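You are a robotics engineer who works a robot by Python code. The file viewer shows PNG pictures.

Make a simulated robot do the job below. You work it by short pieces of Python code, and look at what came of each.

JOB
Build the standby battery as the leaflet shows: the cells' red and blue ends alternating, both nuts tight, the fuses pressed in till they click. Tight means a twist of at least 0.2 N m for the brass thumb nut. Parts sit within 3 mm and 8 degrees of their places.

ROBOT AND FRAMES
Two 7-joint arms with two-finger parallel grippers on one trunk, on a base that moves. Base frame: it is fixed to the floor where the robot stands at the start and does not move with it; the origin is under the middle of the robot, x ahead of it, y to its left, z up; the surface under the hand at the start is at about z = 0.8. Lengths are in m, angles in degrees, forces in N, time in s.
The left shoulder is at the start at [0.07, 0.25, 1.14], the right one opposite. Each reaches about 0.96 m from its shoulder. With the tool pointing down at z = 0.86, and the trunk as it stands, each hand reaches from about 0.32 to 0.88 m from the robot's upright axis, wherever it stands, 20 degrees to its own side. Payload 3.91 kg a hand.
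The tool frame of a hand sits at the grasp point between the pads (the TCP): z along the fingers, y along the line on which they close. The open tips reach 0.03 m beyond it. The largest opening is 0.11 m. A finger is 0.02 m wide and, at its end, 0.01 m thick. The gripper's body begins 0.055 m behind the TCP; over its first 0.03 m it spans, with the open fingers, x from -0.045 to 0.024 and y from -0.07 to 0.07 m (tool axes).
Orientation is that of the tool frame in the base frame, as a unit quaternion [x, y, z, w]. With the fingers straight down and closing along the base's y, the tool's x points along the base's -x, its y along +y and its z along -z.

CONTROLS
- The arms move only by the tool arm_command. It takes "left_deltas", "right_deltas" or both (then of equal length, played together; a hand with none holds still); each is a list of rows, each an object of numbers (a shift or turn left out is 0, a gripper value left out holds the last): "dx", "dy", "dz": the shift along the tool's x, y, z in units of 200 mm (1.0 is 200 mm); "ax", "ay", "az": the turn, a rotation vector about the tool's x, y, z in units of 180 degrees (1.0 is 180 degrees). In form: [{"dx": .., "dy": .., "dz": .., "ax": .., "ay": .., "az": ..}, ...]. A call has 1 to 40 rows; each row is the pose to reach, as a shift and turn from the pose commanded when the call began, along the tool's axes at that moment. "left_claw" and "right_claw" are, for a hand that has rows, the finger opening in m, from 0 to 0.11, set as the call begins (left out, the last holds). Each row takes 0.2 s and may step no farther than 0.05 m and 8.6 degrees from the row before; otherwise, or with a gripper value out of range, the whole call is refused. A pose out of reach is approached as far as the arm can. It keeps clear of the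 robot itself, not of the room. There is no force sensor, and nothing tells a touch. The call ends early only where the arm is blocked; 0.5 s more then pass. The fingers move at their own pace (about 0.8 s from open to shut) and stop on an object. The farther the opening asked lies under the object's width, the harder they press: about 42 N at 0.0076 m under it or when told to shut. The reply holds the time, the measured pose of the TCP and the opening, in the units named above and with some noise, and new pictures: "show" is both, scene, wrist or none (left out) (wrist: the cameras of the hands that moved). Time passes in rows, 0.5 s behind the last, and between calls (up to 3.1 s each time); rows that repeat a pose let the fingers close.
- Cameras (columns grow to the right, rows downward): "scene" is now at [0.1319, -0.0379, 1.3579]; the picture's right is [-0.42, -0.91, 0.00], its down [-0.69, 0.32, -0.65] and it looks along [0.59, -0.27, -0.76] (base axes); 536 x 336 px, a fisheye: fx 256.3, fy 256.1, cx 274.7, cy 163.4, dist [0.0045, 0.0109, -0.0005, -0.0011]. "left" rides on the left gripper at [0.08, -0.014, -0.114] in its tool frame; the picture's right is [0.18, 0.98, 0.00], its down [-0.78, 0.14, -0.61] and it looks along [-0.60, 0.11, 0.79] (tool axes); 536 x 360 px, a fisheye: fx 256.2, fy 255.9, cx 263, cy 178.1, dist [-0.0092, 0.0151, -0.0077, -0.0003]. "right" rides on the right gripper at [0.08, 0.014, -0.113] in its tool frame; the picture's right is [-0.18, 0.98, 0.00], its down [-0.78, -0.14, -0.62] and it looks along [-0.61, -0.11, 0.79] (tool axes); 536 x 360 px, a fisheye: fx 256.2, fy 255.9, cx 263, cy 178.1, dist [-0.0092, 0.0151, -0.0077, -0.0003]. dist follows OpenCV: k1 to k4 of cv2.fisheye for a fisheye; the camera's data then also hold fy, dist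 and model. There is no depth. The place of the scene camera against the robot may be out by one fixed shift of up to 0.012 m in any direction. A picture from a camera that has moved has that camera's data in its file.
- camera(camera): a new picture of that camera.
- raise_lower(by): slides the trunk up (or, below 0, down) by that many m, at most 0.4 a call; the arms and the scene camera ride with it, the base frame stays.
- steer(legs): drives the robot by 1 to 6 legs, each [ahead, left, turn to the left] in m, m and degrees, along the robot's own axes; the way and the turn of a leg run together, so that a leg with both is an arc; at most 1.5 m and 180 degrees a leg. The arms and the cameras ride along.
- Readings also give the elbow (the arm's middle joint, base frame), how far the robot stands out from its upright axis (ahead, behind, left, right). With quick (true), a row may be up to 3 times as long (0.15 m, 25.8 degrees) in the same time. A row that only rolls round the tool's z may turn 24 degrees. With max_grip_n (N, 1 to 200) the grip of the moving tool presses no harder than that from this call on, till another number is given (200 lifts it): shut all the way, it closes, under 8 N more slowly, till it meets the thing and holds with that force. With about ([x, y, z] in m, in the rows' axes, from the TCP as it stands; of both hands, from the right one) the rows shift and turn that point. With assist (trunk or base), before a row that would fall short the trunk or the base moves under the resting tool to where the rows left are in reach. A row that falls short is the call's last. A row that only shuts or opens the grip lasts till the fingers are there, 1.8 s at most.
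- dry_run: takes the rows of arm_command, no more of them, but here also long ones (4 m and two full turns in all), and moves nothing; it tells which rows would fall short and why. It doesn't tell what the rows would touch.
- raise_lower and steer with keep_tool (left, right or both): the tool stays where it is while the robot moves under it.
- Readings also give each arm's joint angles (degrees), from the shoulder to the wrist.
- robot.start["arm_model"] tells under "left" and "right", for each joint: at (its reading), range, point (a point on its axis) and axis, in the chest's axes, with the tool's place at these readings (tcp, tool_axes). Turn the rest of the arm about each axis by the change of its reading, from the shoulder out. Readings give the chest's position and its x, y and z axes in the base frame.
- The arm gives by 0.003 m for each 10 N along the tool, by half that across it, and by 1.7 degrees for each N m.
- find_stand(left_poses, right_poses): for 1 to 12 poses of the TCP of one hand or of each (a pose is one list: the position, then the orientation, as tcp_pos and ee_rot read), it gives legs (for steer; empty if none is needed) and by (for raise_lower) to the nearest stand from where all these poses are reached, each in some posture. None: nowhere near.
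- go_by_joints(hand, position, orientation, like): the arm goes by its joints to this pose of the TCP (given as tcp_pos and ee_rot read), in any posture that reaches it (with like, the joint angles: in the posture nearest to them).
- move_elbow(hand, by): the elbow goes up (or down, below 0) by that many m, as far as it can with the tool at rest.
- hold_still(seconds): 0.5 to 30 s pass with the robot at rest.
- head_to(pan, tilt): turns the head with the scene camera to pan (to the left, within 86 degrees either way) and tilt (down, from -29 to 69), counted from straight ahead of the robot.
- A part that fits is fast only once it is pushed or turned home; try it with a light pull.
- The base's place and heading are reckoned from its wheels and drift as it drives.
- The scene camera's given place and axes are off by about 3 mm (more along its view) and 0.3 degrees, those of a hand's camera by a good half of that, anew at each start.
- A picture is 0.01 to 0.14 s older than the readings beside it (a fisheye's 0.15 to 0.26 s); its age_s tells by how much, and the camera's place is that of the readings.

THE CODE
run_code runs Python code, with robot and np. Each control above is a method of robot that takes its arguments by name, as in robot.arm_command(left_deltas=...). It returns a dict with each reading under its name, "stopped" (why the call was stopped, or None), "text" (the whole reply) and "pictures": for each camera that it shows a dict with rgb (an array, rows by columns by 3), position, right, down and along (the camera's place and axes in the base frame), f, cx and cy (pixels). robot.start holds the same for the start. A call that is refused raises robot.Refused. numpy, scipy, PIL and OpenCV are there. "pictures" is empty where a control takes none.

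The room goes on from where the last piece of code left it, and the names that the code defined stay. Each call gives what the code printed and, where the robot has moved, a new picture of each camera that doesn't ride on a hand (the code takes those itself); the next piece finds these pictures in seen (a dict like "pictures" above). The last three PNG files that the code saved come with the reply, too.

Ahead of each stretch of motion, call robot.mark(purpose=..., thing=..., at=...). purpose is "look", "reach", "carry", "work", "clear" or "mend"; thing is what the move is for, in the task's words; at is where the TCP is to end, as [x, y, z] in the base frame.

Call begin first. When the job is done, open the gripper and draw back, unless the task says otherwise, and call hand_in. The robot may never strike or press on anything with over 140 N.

Request:
begin()

```text
The code runs in /workdir/runs/start0.
time_s: 0.0
left_tcp_pos: [0.5011, -0.0222, 1.0824]
left_ee_rot: [0.001, 1.0, 0.001, 0.0]
left_width: 0.1101
left_joint angles: [93.7, 14.7, -73.9, 100.7, -83.3, 106.0, -92.6]
left_elbow: [0.4599, 0.3326, 1.1709]
right_tcp_pos: [0.3897, -0.3933, 1.0617]
right_ee_rot: [-0.001, 1.0, 0.0, -0.001]
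right_width: 0.1099
right_joint angles: [52.2, 77.0, -26.7, 129.8, -79.1, 115.0, -129.2]
right_elbow: [0.1588, -0.6416, 1.0942]
trunk travel left (down, up): [-0.575, 0.365]
robot x, y, heading: [-0.0008, 0.0013, -0.1]
stands out: [0.546, 0.29, 0.399, 0.721]
chest position: [0.0043, -0.0014, 1.1401]
chest axes: [[1.0, 0.0, -0.0033], [0.0, 1.0, 0.0016], [0.0033, -0.0016, 1.0]]
head pan, tilt: [-24.8, 49.5]
at 0 s; pictures: scene
```

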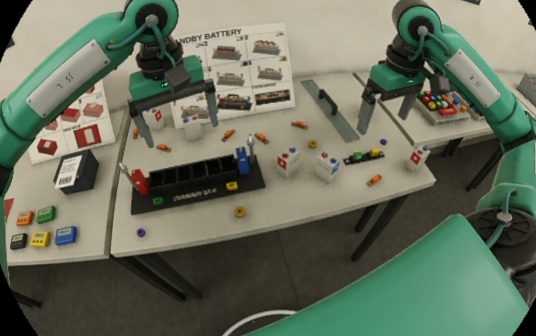

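```python
import numpy as np, cv2
from PIL import Image
print(robot.start.keys())
print(robot.start['arm_model'])
def save(p,name,scale=2,crop=None):
    im=p['rgb'] if isinstance(p,dict) else p
    if crop: im=im[crop[1]:crop[3],crop[0]:crop[2]]
    im=cv2.resize(np.ascontiguousarray(im),None,fx=scale,fy=scale,interpolation=cv2.INTER_CUBIC)
    Image.fromarray(im).save(name)
P={}
for c in ['scene','left','right']:
    r=robot.camera(camera=c)
    p=r['pictures'][c]; P[c]=p
    print(c,{k:v for k,v in p.items() if k!='rgb'})
    save(p,c+'.png',3)
print(r['text'])
```

```text
dict_keys(['stopped', 'text', 'time_s', 'left_tcp_pos', 'left_ee_rot', 'left_width', 'left_joint angles', 'left_elbow', 'right_tcp_pos', 'right_ee_rot', 'right_width', 'right_joint angles', 'right_elbow', 'trunk travel left (down, up)', 'robot x, y, heading', 'stands out', 'chest position', 'chest axes', 'head pan, tilt', 'pictures', 'arm_model'])
{'left': {'at': [93.66, 14.75, -73.9, 100.7, -83.28, 105.97, -92.62], 'range': [[-66.0, 170.0], [-23.0, 147.0], [-147.0, 147.0], [2.0, 144.0], [-164.0, 164.0], [-115.0, 115.0], [-172.0, 172.0]], 'point': [[0.0662, 0.1762, 0.0003], [0.0662, 0.2518, 0.0002], [0.182, 0.2824, 0.0079], [0.4566, 0.3351, 0.0319], [0.4814, 0.223, 0.0671], [0.4921, -0.0185, 0.1369], [0.4924, -0.0186, 0.0819]], 'axis': [[0.0, -1.0, 0.0016], [-0.0672, 0.0016, 0.9977], [-0.9649, -0.2547, -0.0646], [0.135, -0.2697, -0.9534], [-0.0423, 0.9598, -0.2775], [0.9989, 0.0457, 0.0057], [-0.0059, 0.0022, 1.0]], 'slides': [False, False, False, False, False, False, False], 'tcp': [0.4932, -0.0189, -0.0531], 'tool_axes': [[-1.0, 0.0, -0.0059], [0.0, 1.0, -0.0022], [0.0059, -0.0022, -1.0]]}, 'right': {'at': [52.2, 77.0, -26.71, 129.85, -79.05, 115.05, -129.25], 'range': [[-66.0, 170.0], [-23.0, 147.0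], [-147.0, 147.0], [2.0, 144.0], [-164.0, 164.0], [-115.0, 115.0], [-172.0, 172.0]], 'point': [[0.0662, -0.1726, 0.0008], [0.0662, -0.2482, 0.0009], [0.0876, -0.3652, -0.0153], [0.1553, -0.636, -0.0445], [0.237, -0.5665, 0.0093], [0.3806, -0.3897, 0.1163], [0.381, -0.3898, 0.0613]], 'axis': [[0.0, -1.0, 0.0016], [-0.6102, -0.0012, -0.7922], [0.1782, -0.9746, -0.1357], [-0.4152, -0.1995, 0.8876], [0.5707, 0.7026, 0.425], [-0.7744, 0.6327, -0.0061], [0.0058, -0.0025, -1.0]], 'slides': [False, False, False, False, False, False, False], 'tcp': [0.3817, -0.3902, -0.0737], 'tool_axes': [[-1.0, 0.0001, -0.0058], [0.0001, 1.0, -0.0025], [0.0058, -0.0025, -1.0]]}}
scene {'position': array([ 0.1319, -0.0379,  1.3579]), 'right': array([-0.4202, -0.9074,  0.    ]), 'down': array([-0.6923,  0.3206, -0.6465]), 'along': array([ 0.5867, -0.2716, -0.7629]), 'f': 256.3, 'cx': 274.7, 'cy': 163.4, 'fy': 256.1, 'dist': array([ 0.0045,  0.0109, -0.0005, -0.0011]), 'model': 'fisheye', 'age_s': 0.182}
left {'position': array([ 0.421 , -0.0376,  1.1957]), 'right': array([-0.1785,  0.9839,  0.001 ]), 'down': array([0.7758, 0.1402, 0.6152]), 'along': array([ 0.6052,  0.1106, -0.7884]), 'f': 256.2, 'cx': 263.0, 'cy': 178.1, 'fy': 255.9, 'dist': array([-0.0092,  0.0151, -0.0077, -0.0003]), 'model': 'fisheye', 'age_s': 0.18}
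right {'position': array([ 0.3092, -0.3785,  1.1765]), 'right': array([1.776e-01, 9.841e-01, 5.000e-04]), 'down': array([ 0.776 , -0.1403,  0.6149]), 'along': array([ 0.6052, -0.1088, -0.7886]), 'f': 256.2, 'cx': 263.0, 'cy': 178.1, 'fy': 255.9, 'dist': array([-0.0092,  0.0151, -0.0077, -0.0003]), 'model': 'fisheye', 'age_s': 0.2}
taken
at 0 s; pictures: scene.png, left.png, right.png
```

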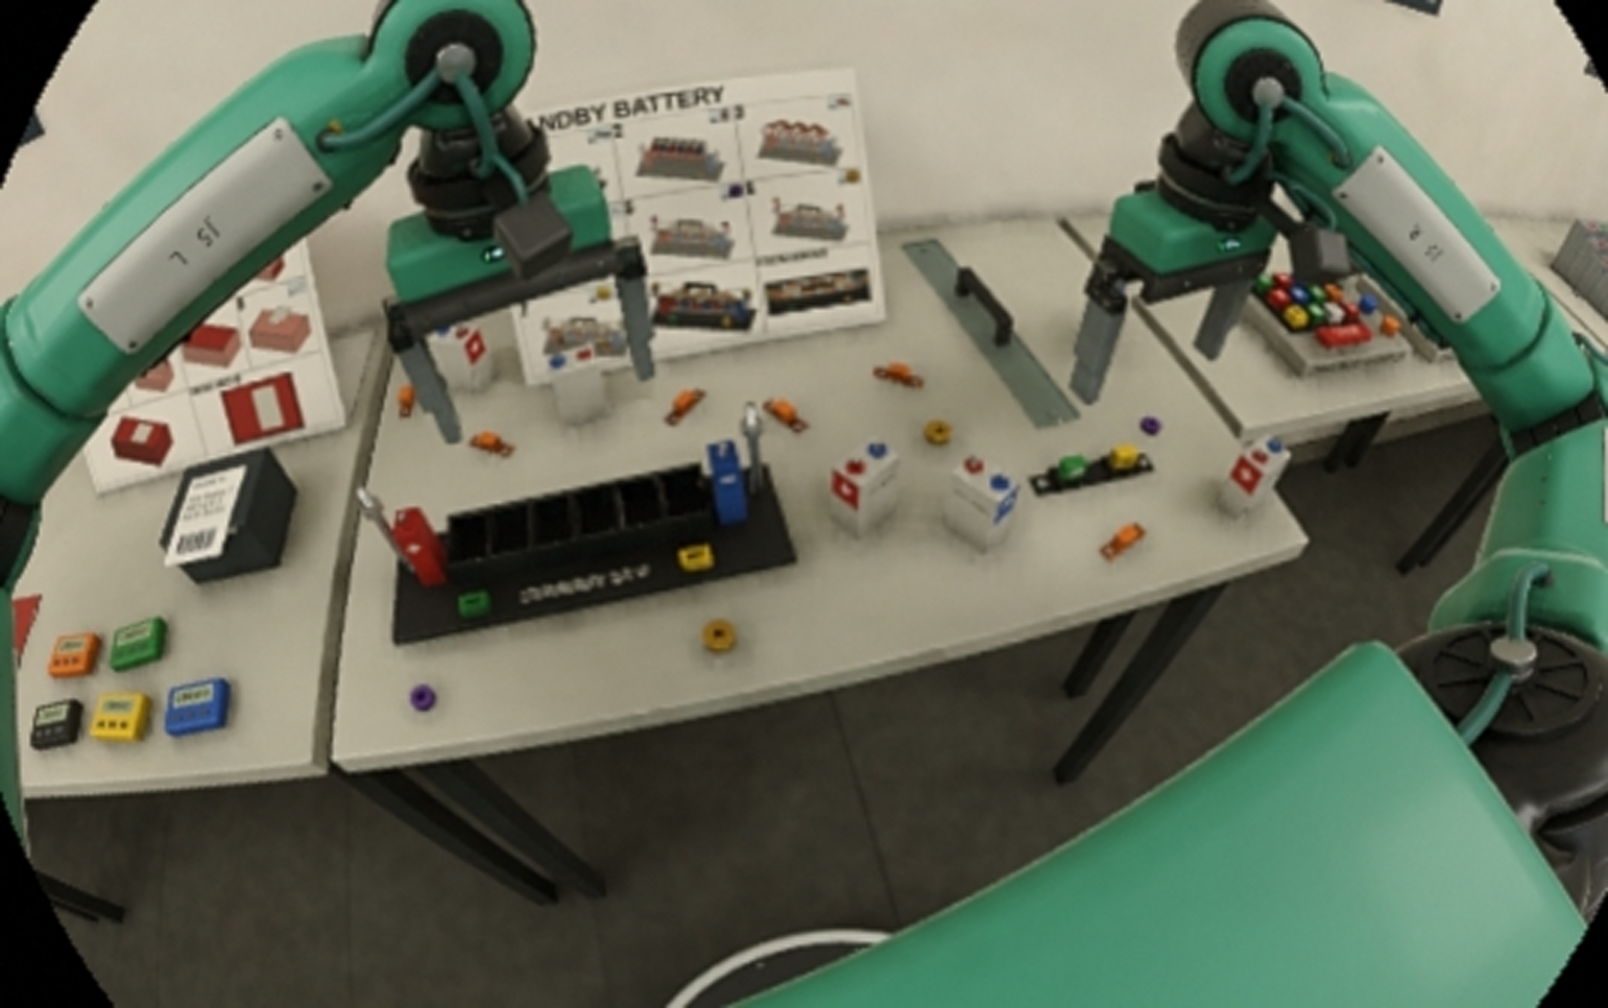

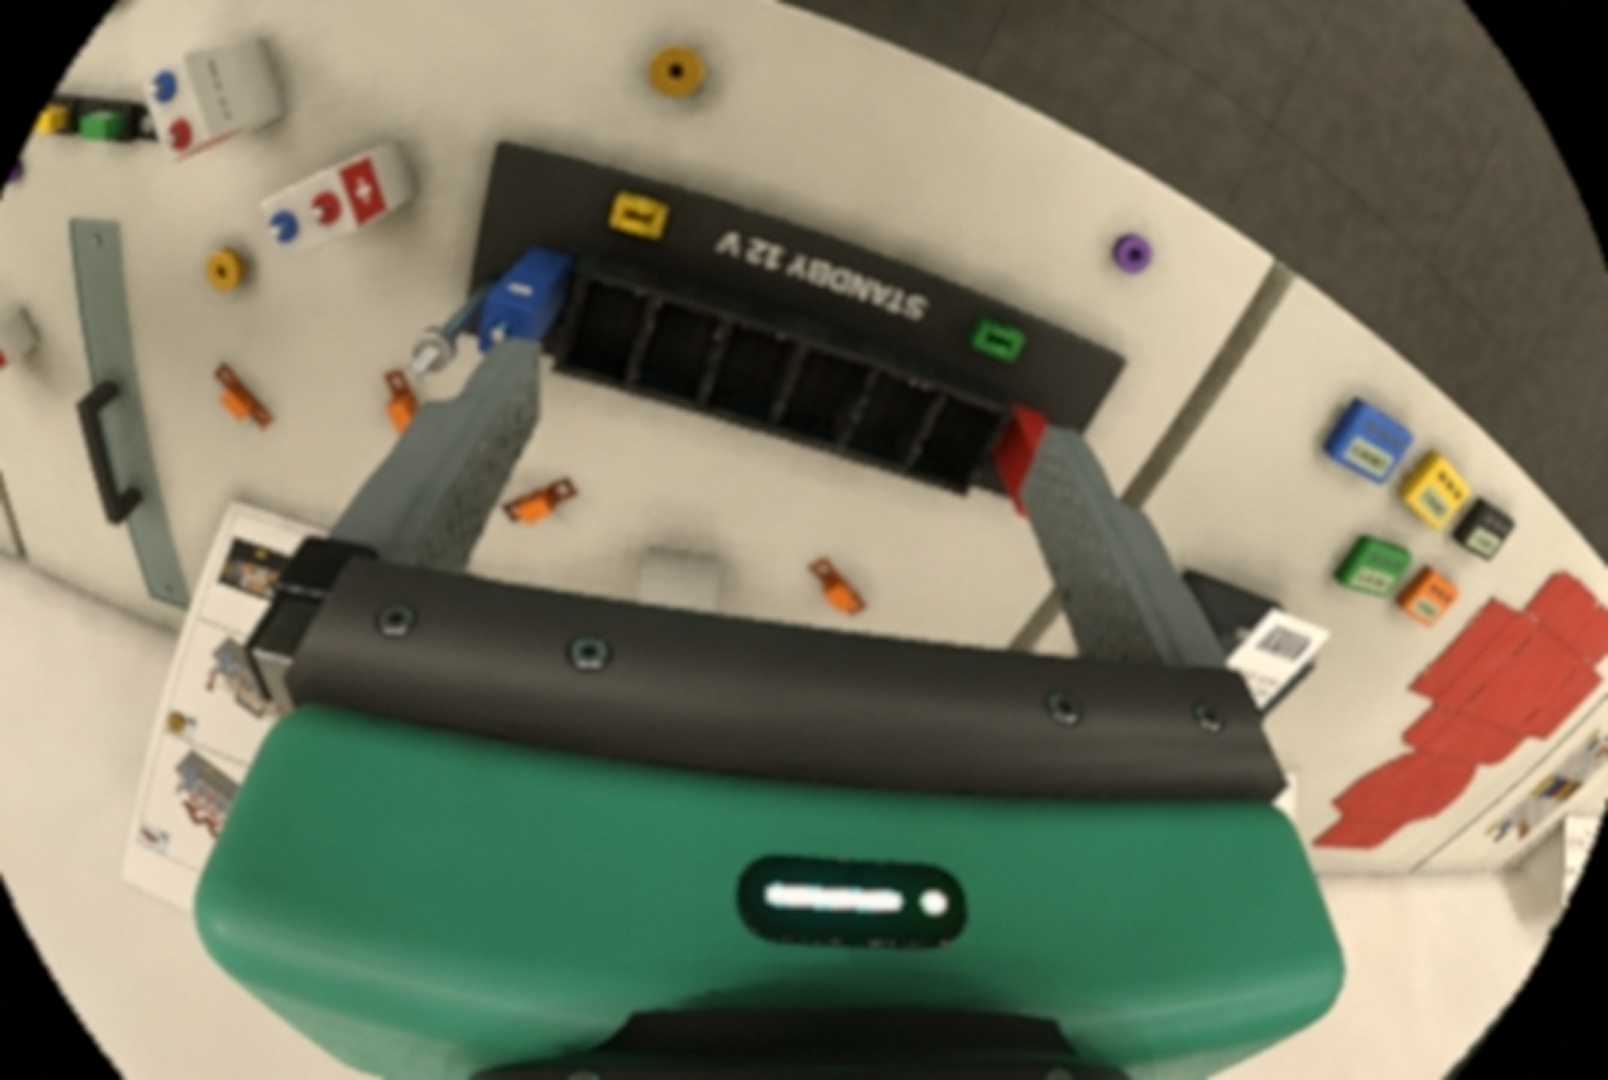

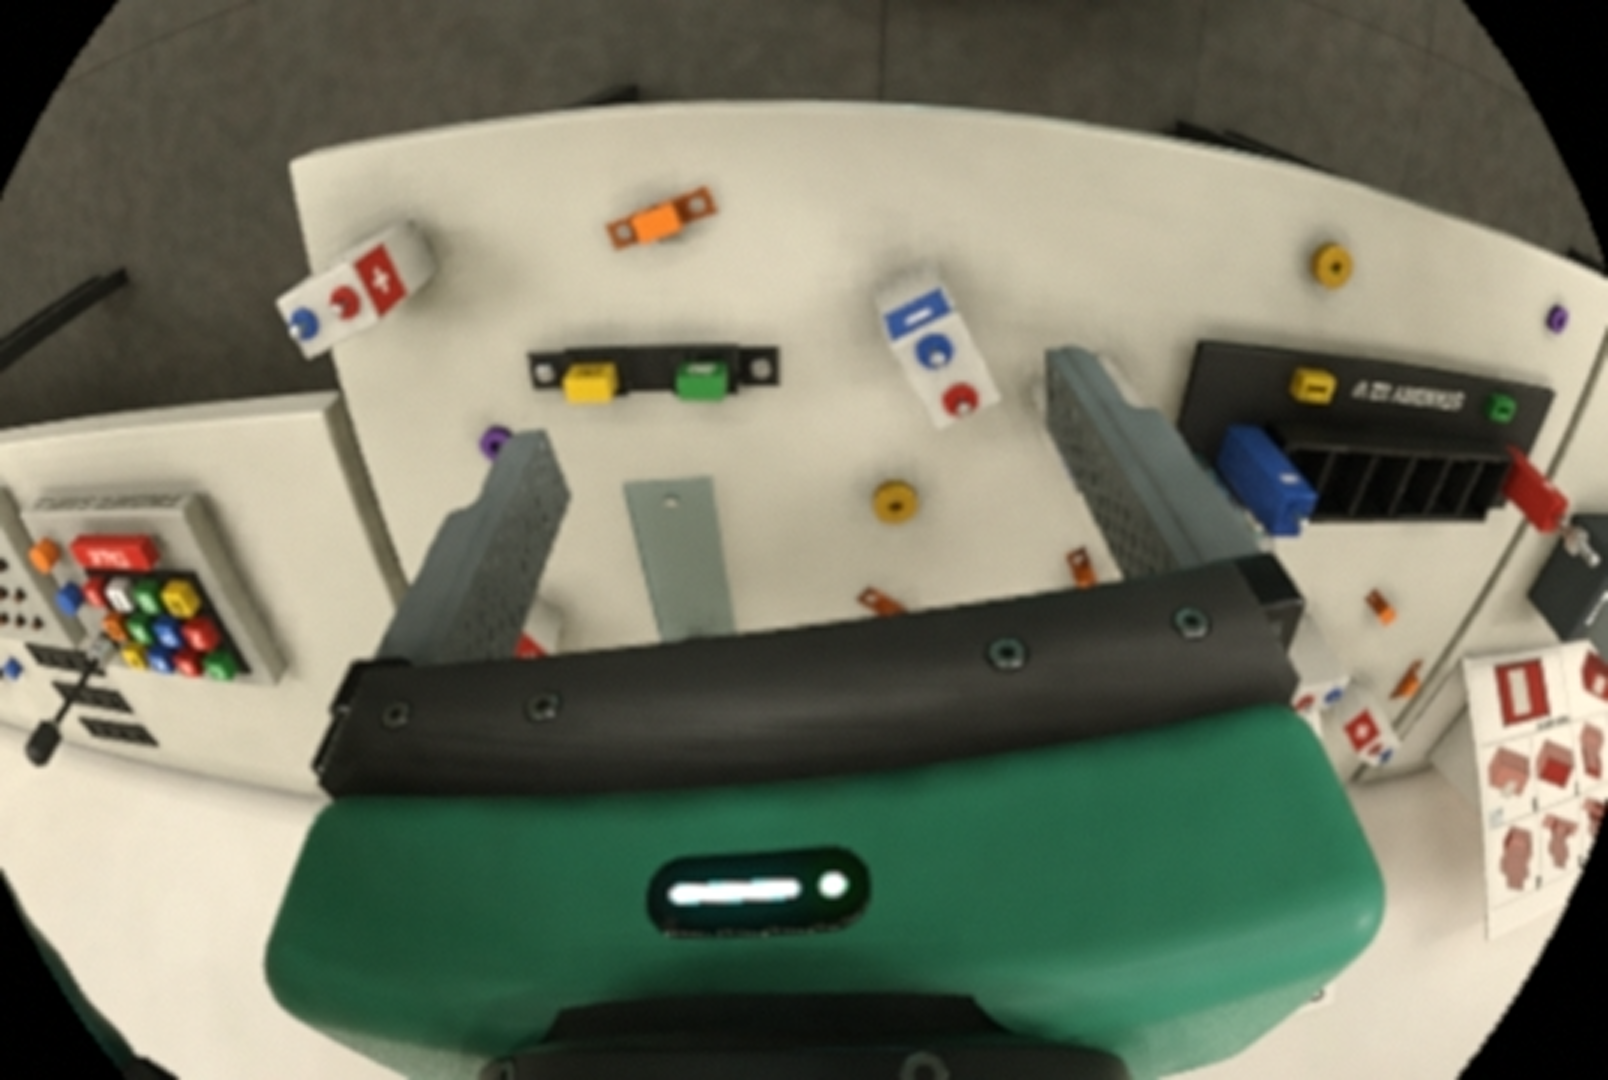

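```python
from scipy.spatial.transform import Rotation as R
def ray(p,u,v):
    x=(u-p['cx'])/p['f']; y=(v-p['cy'])/p['fy']
    td=np.hypot(x,y); k=p['dist']; t=td
    for i in range(20):
        f=t*(1+k[0]*t**2+k[1]*t**4+k[2]*t**6+k[3]*t**8)-td
        d=1+3*k[0]*t**2+5*k[1]*t**4+7*k[2]*t**6+9*k[3]*t**8
        t-=f/d
    s=np.sin(t)/max(td,1e-12)
    d=p['right']*x*s+p['down']*y*s+p['along']*np.cos(t)
    return d/np.linalg.norm(d)
def proj(p,X):
    X=np.asarray(X,float); d=X-p['position']
    x=d@p['right']; y=d@p['down']; z=d@p['along']
    r=np.hypot(x,y); t=np.arctan2(r,z); k=p['dist']
    td=t*(1+k[0]*t**2+k[1]*t**4+k[2]*t**6+k[3]*t**8)
    s=td/np.maximum(r,1e-12)
    return np.stack([p['cx']+p['f']*x*s,p['cy']+p['fy']*y*s],-1)
def onz(p,u,v,z):
    d=ray(p,u,v); return p['position']+d*(z-p['position'][2])/d[2]
def tri(obs):
    A=np.zeros((3,3)); b=np.zeros(3)
    for p,u,v in obs:
        d=ray(p,u,v); M=np.eye(3)-np.outer(d,d); A+=M; b+=M@p['position']
    X=np.linalg.solve(A,b)
    return X,[np.round(proj(p,X)-[u,v],1) for p,u,v in obs]
def s3(u,v,s=3): return ((u+.5)/s-.5,(v+.5)/s-.5)
def avgpic(c,n=6):
    ims=[]
    for i in range(n):
        p=robot.camera(camera=c)['pictures'][c]; ims.append(p['rgb'].astype(np.float32))
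    p=dict(p); p['rgb']=np.clip(np.mean(ims,0)+.5,0,255).astype(np.uint8); return p
def ortho(p,x0,x1,y0,y1,z,res=0.0005,name=None,grid=None):
    # top view: image up = +x, image left = +y
    xs=np.arange(x1,x0,-res); ys=np.arange(y1,y0,-res)
    X,Y=np.meshgrid(xs,ys,indexing='ij')
    uv=proj(p,np.stack([X,Y,np.full_like(X,z)],-1)).astype(np.float32)
    im=cv2.remap(p['rgb'],uv[...,0],uv[...,1],cv2.INTER_CUBIC)
    if grid:
        for x in np.arange(np.ceil(x0/grid)*grid,x1,grid):
            r=int(round((x1-x)/res)); cv2.line(im,(0,r),(12,r),(255,0,255),1); cv2.putText(im,'%.3f'%x,(14,r+4),0,0.4,(255,0,255),1)
        for y in np.arange(np.ceil(y0/grid)*grid,y1,grid):
            c=int(round((y1-y)/res)); cv2.line(im,(c,0),(c,12),(255,0,255),1); cv2.putText(im,'%.3f'%y,(c-20,26),0,0.4,(255,0,255),1)
    if name: Image.fromarray(im).save(name)
    return im
P0={c:avgpic(c) for c in ['scene','left','right']}
save(P0['scene'],'a.png',8,(160,10,310,140))
S,L,Rr=P0['scene'],P0['left'],P0['right']
for n,o in dict(nut1=[(S,719,634),(L,676,71),(Rr,1333,266)],nut2=[(S,937,431),(L,223,270),(Rr,895,502)],pur1=[(S,422,697),(L,1132,254),(Rr,1557,318)],pur2=[(S,1150,425),(Rr,495,443)],
  baseFR=[(S,795,560),(L,499,143),(Rr,1200,342)],baseFL=[(S,394,640),(L,1127,361),(Rr,1553,388)]).items():
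    print(n,tri([(p,*s3(u,v)) for p,u,v in o]))
ortho(S,0.25,0.95,-0.75,0.3,0.8,0.0007,'b.png',0.05)
print(robot.camera(camera='scene')['text'])
```

```text
nut1 (array([ 0.45128547, -0.0883101 ,  0.81015844]), [array([-0.6, -0.1]), array([-1. ,  0.4]), array([-0.1, -0.8])])
nut2 (array([ 0.57536575, -0.36450917,  0.81195199]), [array([-0.8,  0.6]), array([-1.2,  0.3]), array([-0.4, -0. ])])
pur1 (array([0.49603247, 0.1719324 , 0.79966077]), [array([ 0.6, -0. ]), array([0.5, 0.9]), array([ 0.1, -0.4])])
pur2 (array([ 0.48640664, -0.58088652,  0.81947133]), [array([-0.4, -0.3]), array([-0.5, -0.8])])
baseFR (array([ 0.49646337, -0.17596765,  0.80594744]), [array([-0.6, -0.1]), array([-0.7,  0.2]), array([-0.2, -0.7])])
baseFL (array([0.55845098, 0.19037943, 0.80414067]), [array([0.5, 0.7]), array([-0.1,  0.6]), array([0.3, 0.5])])
taken
at 0 s; pictures: a.png, b.png
```

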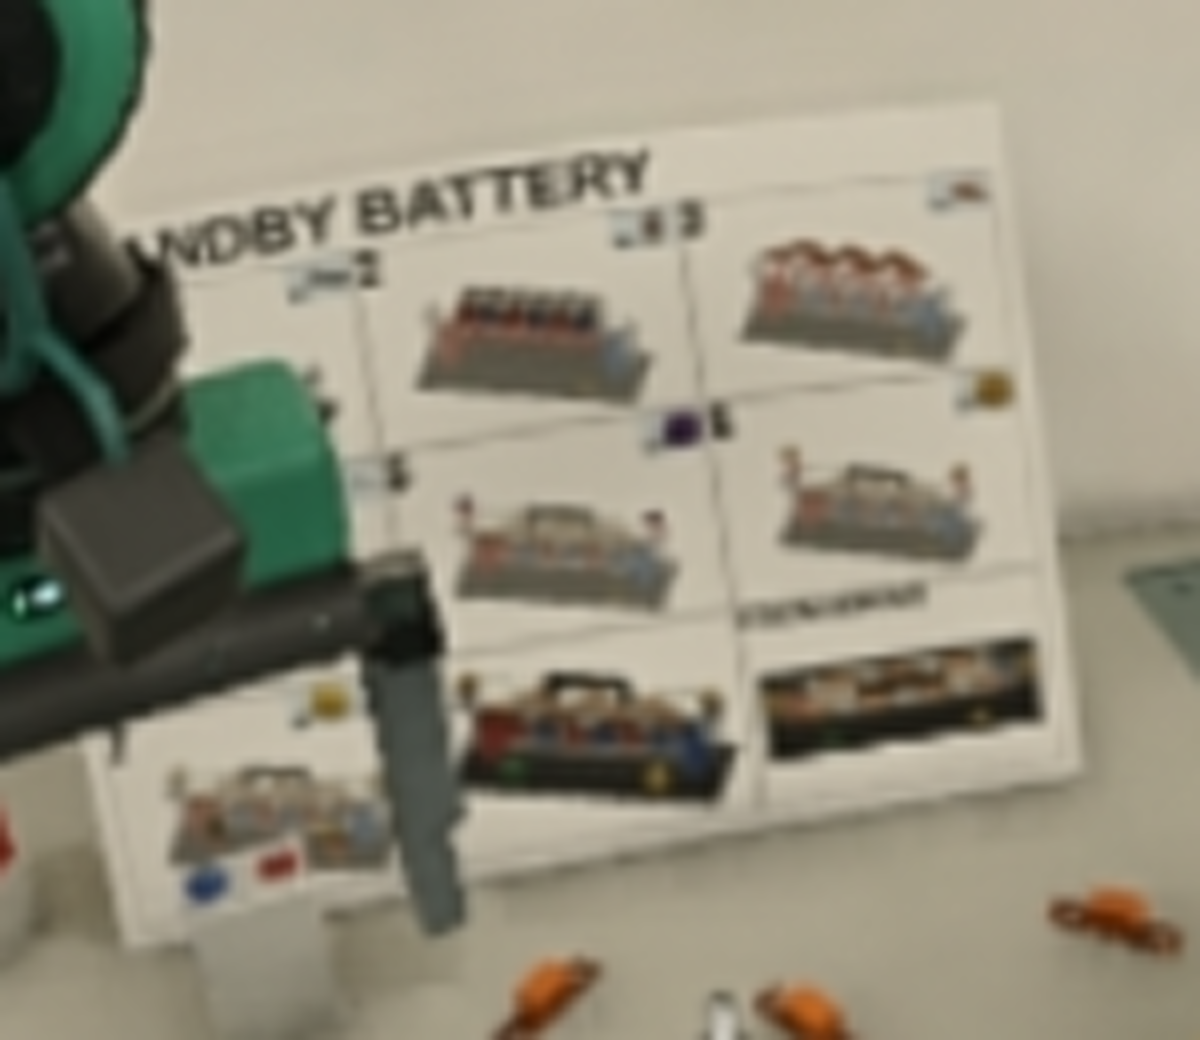

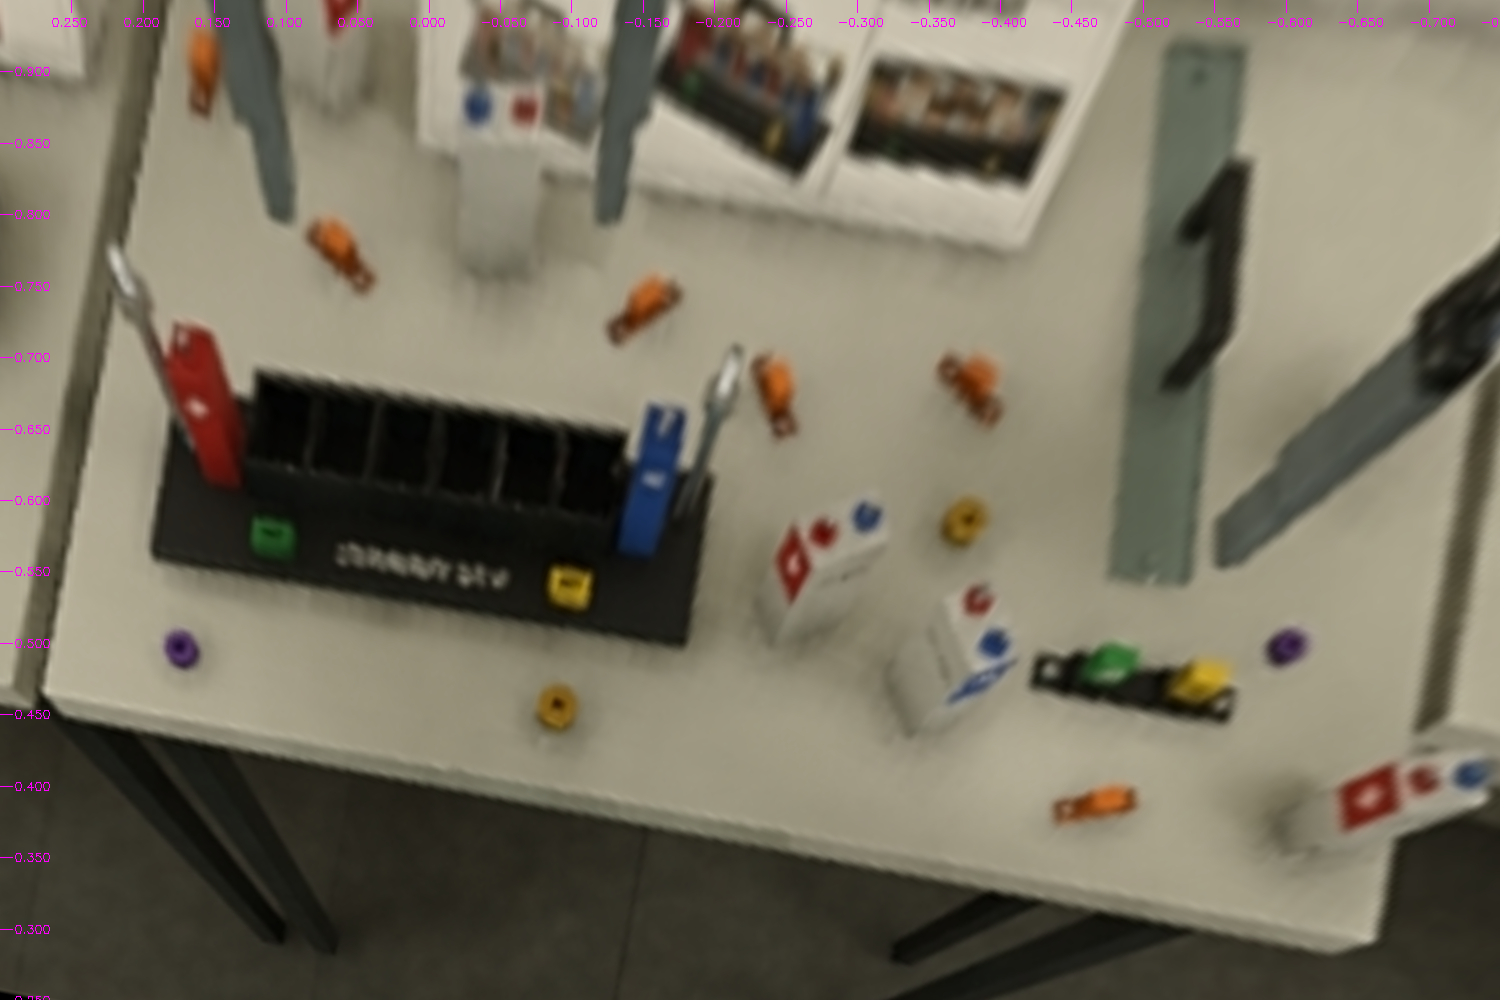

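```python
for n,o in dict(TR=[(S,855,68),(L,122,875)],BR=[(S,884,320),(L,232,503)]).items():
    print(n,tri([(p,*s3(u,v)) for p,u,v in o]))
from scipy.spatial.transform import Slerp
def rd():
    return robot.camera(camera='scene')
rs=[rd() for i in range(8)]
for h in ['left','right']:
    a=np.array([r[h+'_tcp_pos'] for r in rs]); q=np.array([r[h+'_ee_rot'] for r in rs]); print(h,a.mean(0),a.std(0),q.mean(0),q.std(0))
print(rs[-1].keys(), rs[-1]['time_s'])
CMD={h:[np.mean([r[h+'_tcp_pos'] for r in rs],0),R.from_quat([0,1,0,0])] for h in ['left','right']}
for h in CMD: CMD[h][1]=R.from_quat(np.mean([r[h+'_ee_rot'] for r in rs],0))
def down(yaw=0,pitch=0,roll=0):
    # yaw about base z; pitch>0 swings the fingertips forward (camera-far side); 
    return R.from_euler('z',yaw,degrees=True)*R.from_euler('y',-pitch,degrees=True)*R.from_euler('x',roll,degrees=True)*R.from_quat([0,1,0,0])
def plan(h,wps,v=0.045,w=8.0,blend=0.04,ease=True,start=None):
    """wps: list of (pos,rot). returns list of (pos,rot) rows, smooth."""
    p0,r0=start if start is not None else CMD[h]
    Ps=[np.array(p0,float)]+[np.array(x[0],float) for x in wps]; Rs=[r0]
    for x in wps: Rs.append(x[1] if x[1] is not None else Rs[-1])
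    vs=[(x[2] if len(x)>2 else v) for x in wps]
    # segment durations in rows
    T=[max(np.linalg.norm(Ps[i+1]-Ps[i])/vs[i],np.degrees((Rs[i].inv()*Rs[i+1]).magnitude())/w,1e-3) for i in range(len(wps))]
    t=np.r_[0,np.cumsum(T)]
    sl=Slerp(t,R.concatenate(Rs))
    dt=0.02; k=1.6 if ease else 0.0
    tt=np.arange(-k,t[-1]+k+dt,dt); tc=np.clip(tt,0,t[-1])
    PP=np.stack([np.interp(tc,t,np.array(Ps)[:,j]) for j in range(3)],1)
    Q=sl(tc).as_quat()
    for i in range(1,len(Q)):
        if Q[i]@Q[i-1]<0: Q[i]*=-1
    if ease:
        n=int(k/dt)//2*2+1; ker=np.ones(n)/n
        f=lambda A: np.stack([np.convolve(np.pad(A[:,j],n//2,'edge'),ker,'valid') for j in range(A.shape[1])],1)
        PP=f(PP); Q=f(Q)
    a,b=-k/2,t[-1]+k/2; N=int(np.ceil(b-a))
    out=[]
    for s in np.linspace(a,b,N+1)[1:]:
        i=min(int(round((s-tt[0])/dt)),len(tt)-1); out.append((PP[i],R.from_quat(Q[i])))
    out[-1]=(Ps[-1],Rs[-1])
    return out
def rows(h,poses):
    p0,r0=CMD[h]; o=[]
    for p,r in poses:
        d=r0.inv().apply(p-p0)/0.2; a=(r0.inv()*r).as_rotvec()/np.pi
        o.append(dict(dx=float(d[0]),dy=float(d[1]),dz=float(d[2]),ax=float(a[0]),ay=float(a[1]),az=float(a[2])))
    return o
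LAST={}
def report(h,r):
    p=np.array(r[h+'_tcp_pos']); q=R.from_quat(r[h+'_ee_rot'])
    e=np.degrees((q*CMD[h][1].inv()).as_rotvec())
    print(h,'t',r['time_s'],'pos',np.round(p,4),'err mm',np.round((p-CMD[h][0])*1000,1),'rot err',np.round(e,2),'w',r[h+'_width'],'J',r[h+'_joint angles'],'STOP '+str(r['stopped']) if r['stopped'] else '')
def play(L=None,Rt=None,lc=None,rc=None,**kw):
    global LAST
    n=max(len(L) if L else 0,len(Rt) if Rt else 0)
    if L: L=L+[L[-1]]*(n-len(L))
    if Rt: Rt=Rt+[Rt[-1]]*(n-len(Rt))
    for i in range(0,n,40):
        a=dict(kw)
        if L:
            a['left_deltas']=rows('left',L[i:i+40])
            if lc is not None: a['left_claw']=float(lc)
        if Rt:
            a['right_deltas']=rows('right',Rt[i:i+40])
            if rc is not None: a['right_claw']=float(rc)
        r=robot.arm_command(**a); LAST=r
        if L: CMD['left']=list(L[i:i+40][-1])
        if Rt: CMD['right']=list(Rt[i:i+40][-1])
        if r['stopped']:
            print(r['text']); break
    if L: report('left',r)
    if Rt: report('right',r)
    if r['stopped']: raise RuntimeError('stopped: '+str(r['stopped']))
    return r
def go(h,wps,claw=None,v=0.045,w=8.0,ease=True,**kw):
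    ps=plan(h,wps,v,w,ease=ease)
    return play(L=ps,lc=claw,**kw) if h=='left' else play(Rt=ps,rc=claw,**kw)
def dry(h,wps,**kw):
    ps=plan(h,wps,**kw)
    if len(ps)>40: ps=[ps[int(i)] for i in np.linspace(0,len(ps)-1,40)]
    r=robot.dry_run(**{h+'_deltas':rows(h,ps)}); print(len(ps),r['text']); return r
def campose(h,pos,rot):
    s=-1 if h=='left' else 1
    p=dict(P0[h]); 
    p['position']=np.array(pos)+rot.apply(CAMT[h][0]); p['right'],p['down'],p['along']=[rot.apply(a) for a in CAMT[h][1:]]
    return p
CAMT={h:[CMD[h][1].inv().apply(P0[h]['position']-CMD[h][0])]+[CMD[h][1].inv().apply(P0[h][k]) for k in ['right','down','along']] for h in CMD}
print(CAMT)
```

```text
TR (array([ 0.94094477, -0.45307025,  1.0555537 ]), [array([0.4, 0.8]), array([0.1, 1.5])])
BR (array([ 0.76994403, -0.41007069,  0.80265219]), [array([-0.1,  0.5]), array([-0.5,  0.6])])
Traceback (most recent call last):
  File "code3", line 9, in <module>
    a=np.array([r[h+'_tcp_pos'] for r in rs]); q=np.array([r[h+'_ee_rot'] for r in rs]); print(h,a.mean(0),a.std(0),q.mean(0),q.std(0))
                ~^^^^^^^^^^^^^^
KeyError: 'left_tcp_pos'
at 0 s; pictures: none, as the robot has not moved
```

```python
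print(rs[-1].keys())
CMD={h:[np.array(robot.start[h+'_tcp_pos']),R.from_quat(robot.start[h+'_ee_rot'])] for h in ['left','right']}
for i in range(3):
    p=robot.camera(camera='left')['pictures']['left']; print(p['position'],p['along'])
def down(yaw=0,pitch=0,roll=0):
    return R.from_euler('z',yaw,degrees=True)*R.from_euler('y',-pitch,degrees=True)*R.from_euler('x',roll,degrees=True)*R.from_quat([0,1,0,0])
def plan(h,wps,v=0.045,w=8.0,ease=True,start=None):
    p0,r0=start if start is not None else CMD[h]
    Ps=[np.array(p0,float)]+[np.array(x[0],float) for x in wps]; Rs=[r0]
    for x in wps: Rs.append(x[1] if x[1] is not None else Rs[-1])
    vs=[(x[2] if len(x)>2 else v) for x in wps]
    T=[max(np.linalg.norm(Ps[i+1]-Ps[i])/vs[i],np.degrees((Rs[i].inv()*Rs[i+1]).magnitude())/w,1e-3) for i in range(len(wps))]
    t=np.r_[0,np.cumsum(T)]
    sl=Slerp(t,R.concatenate(Rs))
    dt=0.01; k=1.5 if ease else 0.0
    tt=np.arange(-k,t[-1]+k+dt,dt); tc=np.clip(tt,0,t[-1])
    PP=np.stack([np.interp(tc,t,np.array(Ps)[:,j]) for j in range(3)],1)
    Q=sl(tc).as_quat()
    for i in range(1,len(Q)):
        if Q[i]@Q[i-1]<0: Q[i]*=-1
    if ease:
        n=int(k/dt)//2*2+1; ker=np.ones(n)/n
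        f=lambda A: np.stack([np.convolve(np.pad(A[:,j],n//2,'edge'),ker,'valid') for j in range(A.shape[1])],1)
        PP=f(PP); Q=f(Q)
    a,b=-k/2,t[-1]+k/2; N=int(np.ceil(b-a))
    out=[]
    for s in np.linspace(a,b,N+1)[1:]:
        i=min(int(round((s-tt[0])/dt)),len(tt)-1); out.append((PP[i],R.from_quat(Q[i])))
    out[-1]=(Ps[-1],Rs[-1])
    return out
def rows(h,poses):
    p0,r0=CMD[h]; o=[]
    for p,r in poses:
        d=r0.inv().apply(p-p0)/0.2; a=(r0.inv()*r).as_rotvec()/np.pi
        o.append(dict(dx=float(d[0]),dy=float(d[1]),dz=float(d[2]),ax=float(a[0]),ay=float(a[1]),az=float(a[2])))
    return o
LAST={}
def report(h,r):
    p=np.array(r[h+'_tcp_pos']); q=R.from_quat(r[h+'_ee_rot'])
    e=np.degrees((q*CMD[h][1].inv()).as_rotvec())
    print(h,'t',r['time_s'],'pos',np.round(p,4),'err mm',np.round((p-CMD[h][0])*1000,1),'rot err',np.round(e,2),'w',r[h+'_width'],'J',r[h+'_joint angles'],'STOP '+str(r['stopped']) if r['stopped'] else '')
def play(L=None,Rt=None,lc=None,rc=None,**kw):
    global LAST
    n=max(len(L) if L else 0,len(Rt) if Rt else 0)
    if L: L=L+[L[-1]]*(n-len(L))
    if Rt: Rt=Rt+[Rt[-1]]*(n-len(Rt))
    for i in range(0,n,40):
        a=dict(kw)
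        if L:
            a['left_deltas']=rows('left',L[i:i+40])
            if lc is not None: a['left_claw']=float(lc)
        if Rt:
            a['right_deltas']=rows('right',Rt[i:i+40])
            if rc is not None: a['right_claw']=float(rc)
        r=robot.arm_command(**a); LAST=r
        if L: CMD['left']=list(L[i:i+40][-1])
        if Rt: CMD['right']=list(Rt[i:i+40][-1])
        if r['stopped']:
            print(r['text']); break
    if L: report('left',r)
    if Rt: report('right',r)
    if r['stopped']: raise RuntimeError('stopped: '+str(r['stopped']))
    return r
def go(h,wps,claw=None,v=0.045,w=8.0,ease=True,**kw):
    ps=plan(h,wps,v,w,ease=ease)
    return play(L=ps,lc=claw,**kw) if h=='left' else play(Rt=ps,rc=claw,**kw)
def dry(h,wps,**kw):
    ps=plan(h,wps,**kw)
    if len(ps)>40: ps=[ps[int(i)] for i in np.linspace(0,len(ps)-1,40)]
    r=robot.dry_run(**{h+'_deltas':rows(h,ps)}); print(len(ps),r['text']); return r
CAMT={h:[CMD[h][1].inv().apply(P0[h]['position']-CMD[h][0])]+[CMD[h][1].inv().apply(P0[h][k]) for k in ['right','down','along']] for h in CMD}
def campose(h,pos,rot):
    p=dict(P0[h]); 
    p['position']=np.array(pos)+rot.apply(CAMT[h][0]); p['right'],p['down'],p['along']=[rot.apply(a) for a in CAMT[h][1:]]
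    return p
print(CAMT)
LF=np.array([[0.770,-0.410,0.803],[0.941,-0.453,1.055],[0.847,0,0.803],[1.018,-0.043,1.055]])
for pos,rot in [((0.75,-0.17,1.04),down(-15,42)),((0.76,-0.17,1.02),down(-15,45)),((0.76,-0.16,1.05),down(-18,45))]:
    c=campose('left',pos,rot); print(c['position'],proj(c,LF).round(0).tolist()); r=dry('left',[(pos,rot)])
print(r.keys())
```

```text
dict_keys(['stopped', 'text', 'taken', 'pictures'])
[ 0.421  -0.0376  1.1957] [ 0.6052  0.1106 -0.7884]
[ 0.421  -0.0376  1.1957] [ 0.6052  0.1106 -0.7884]
[ 0.421  -0.0376  1.1957] [ 0.6052  0.1106 -0.7884]
{'left': [array([ 0.08006927, -0.01533354, -0.11333073]), array([1.80467441e-01, 9.83541065e-01, 9.67441065e-04]), array([-0.77551682,  0.14298143, -0.61491682]), array([-0.60497917,  0.11023316,  0.78862083])], 'right': [array([ 0.08069968,  0.0149612 , -0.1146388 ]), array([-1.79566486e-01,  9.83742834e-01, -8.57166486e-04]), array([-0.7744865 , -0.14185049, -0.61645049]), array([-0.60655718, -0.11001176,  0.78738824])]}
[ 0.61530673 -0.14978349  1.07064435] [[112.0, -10.0], [106.0, 190.0], [421.0, 26.0], [363.0, 225.0]]
9 every row is in reach
[ 0.62393673 -0.1494164   1.04351941] [[101.0, -13.0], [102.0, 194.0], [431.0, 26.0], [363.0, 230.0]]
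9 every row is in reach
[ 0.62520046 -0.13232361  1.07351941] [[110.0, -20.0], [111.0, 177.0], [425.0, 5.0], [369.0, 211.0]]
9 every row is in reach
dict_keys(['stopped', 'text', 'every row is in reach', 'pictures'])
at 0 s; pictures: scene
```

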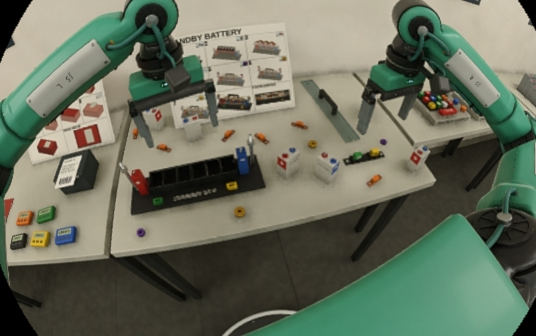

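```python
pos,rot=(0.765,-0.17,1.02),down(-15,39)
c=campose('left',pos,rot); print(c['position'],proj(c,LF).round(0).tolist())
robot.mark(purpose='look',thing='leaflet',at=list(pos))
go('left',[(pos,rot)])
A1=avgpic('left',8)
im=A1['rgb'][::-1,::-1]
save(im,'a.png',4,(60,130,476,360))
S1=avgpic('scene'); save(S1,'b.png',3)
```

```text
[ 0.63203504 -0.15024659  1.0576853 ] [[102.0, -0.0], [97.0, 209.0], [423.0, 36.0], [364.0, 245.0]]
left t 2.9 pos [ 0.7638 -0.1693  1.0206] err mm [-1.2  0.7  0.6] rot err [-0.02  0.27  0.36] w 0.1101 J [94.4, -5.9, -92.3, 58.4, -116.5, 65.8, -123.4]
at 3 s; pictures: scene, a.png, b.png
```

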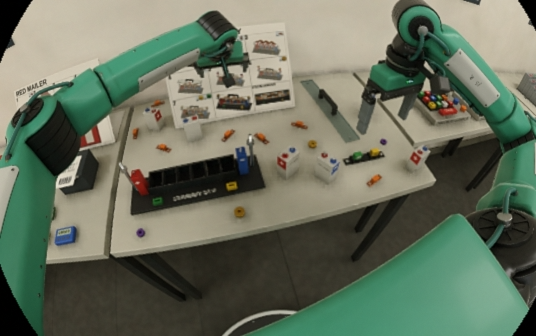

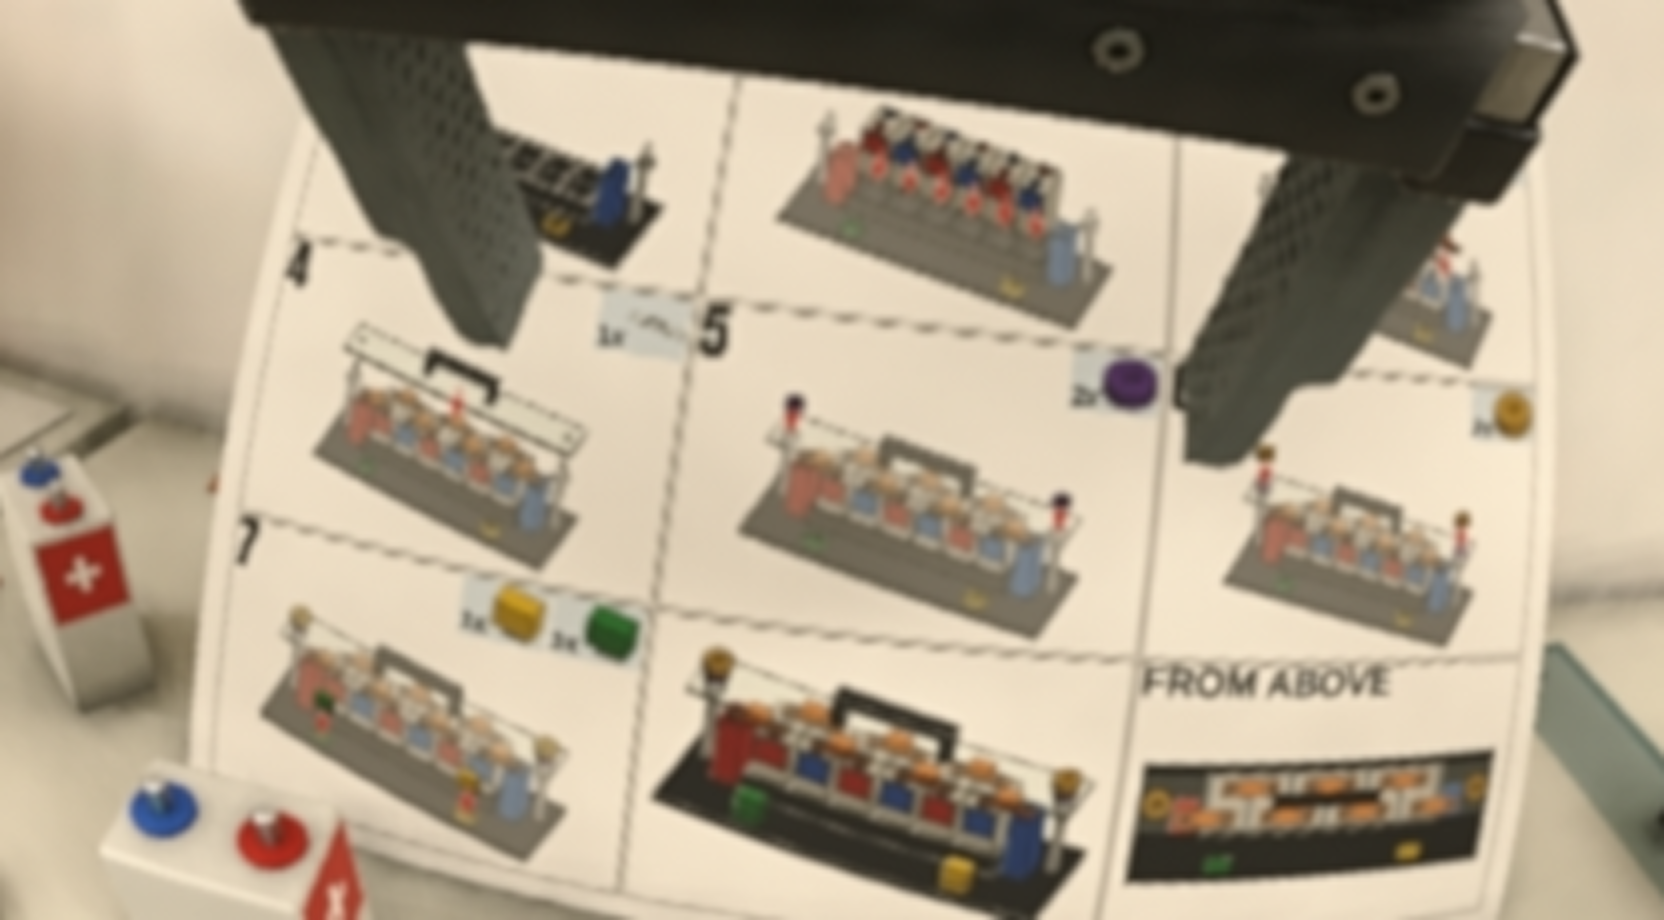

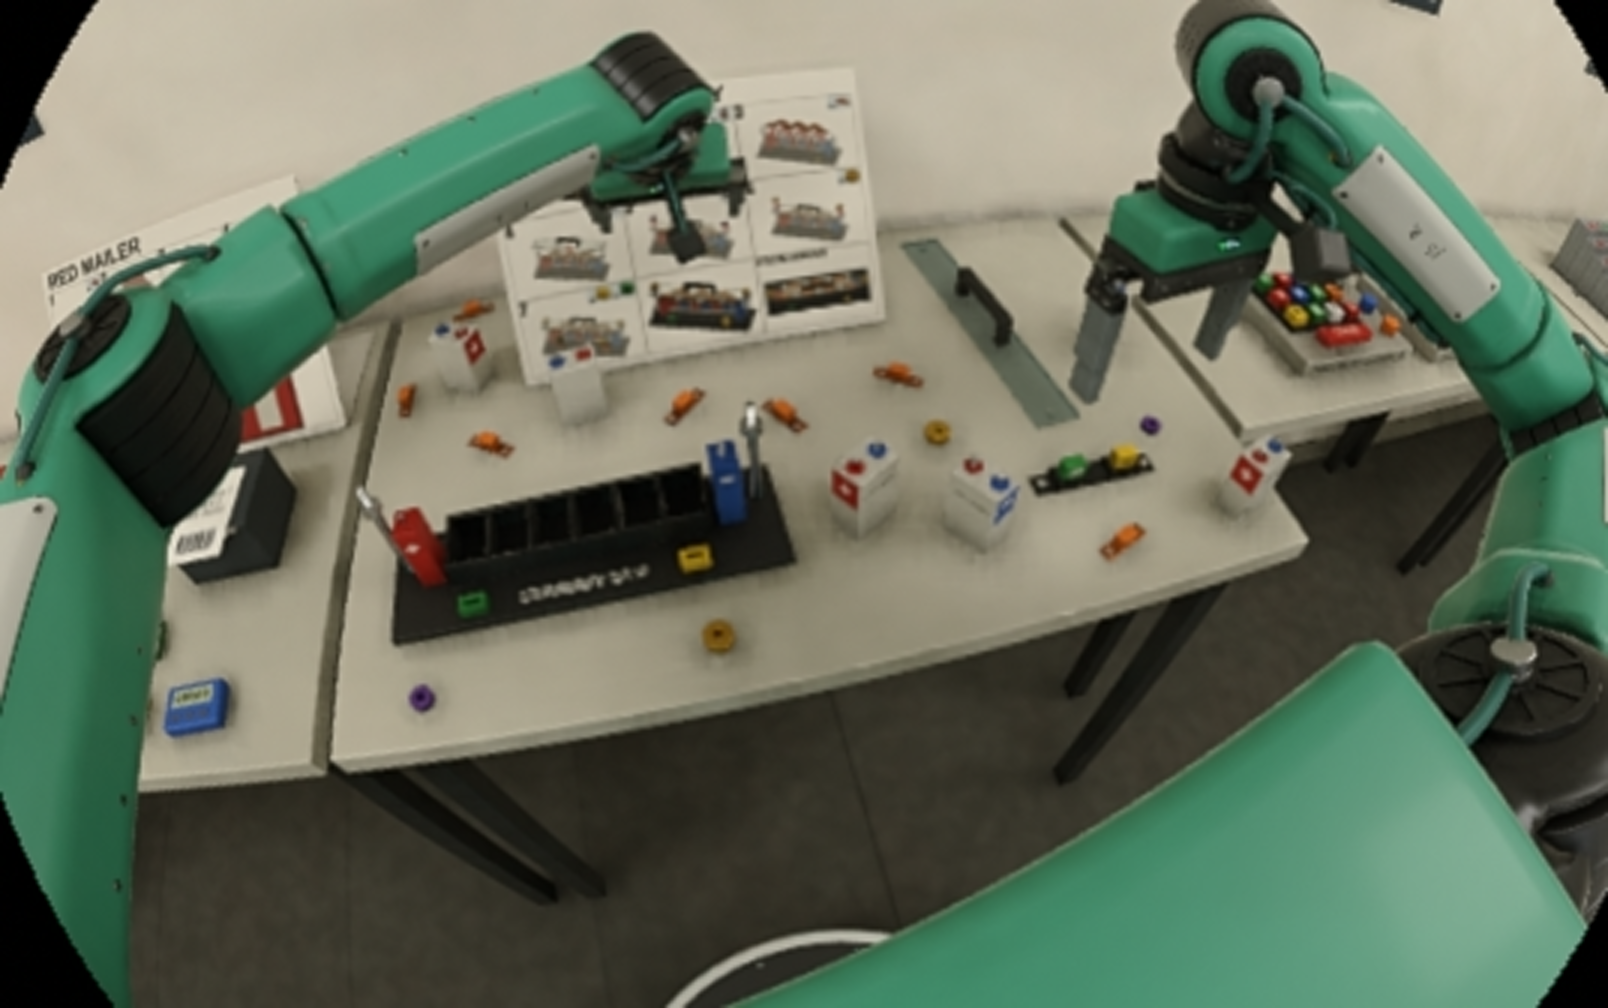

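```python
A1=avgpic('left',16)
def sharp(im,s=1.2,a=1.5):
    f=im.astype(np.float32); g=cv2.GaussianBlur(f,(0,0),s); return np.clip(f+a*(f-g),0,255).astype(np.uint8)
im=sharp(A1['rgb'])[::-1,::-1]
save(im,'a.png',7,(215,280,450,360))
save(im,'b.png',10,(240,140,350,220))
save(sharp(A1['rgb']),'c.png',3)
```

```text
at 3 s; pictures: a.png, b.png, c.png
```

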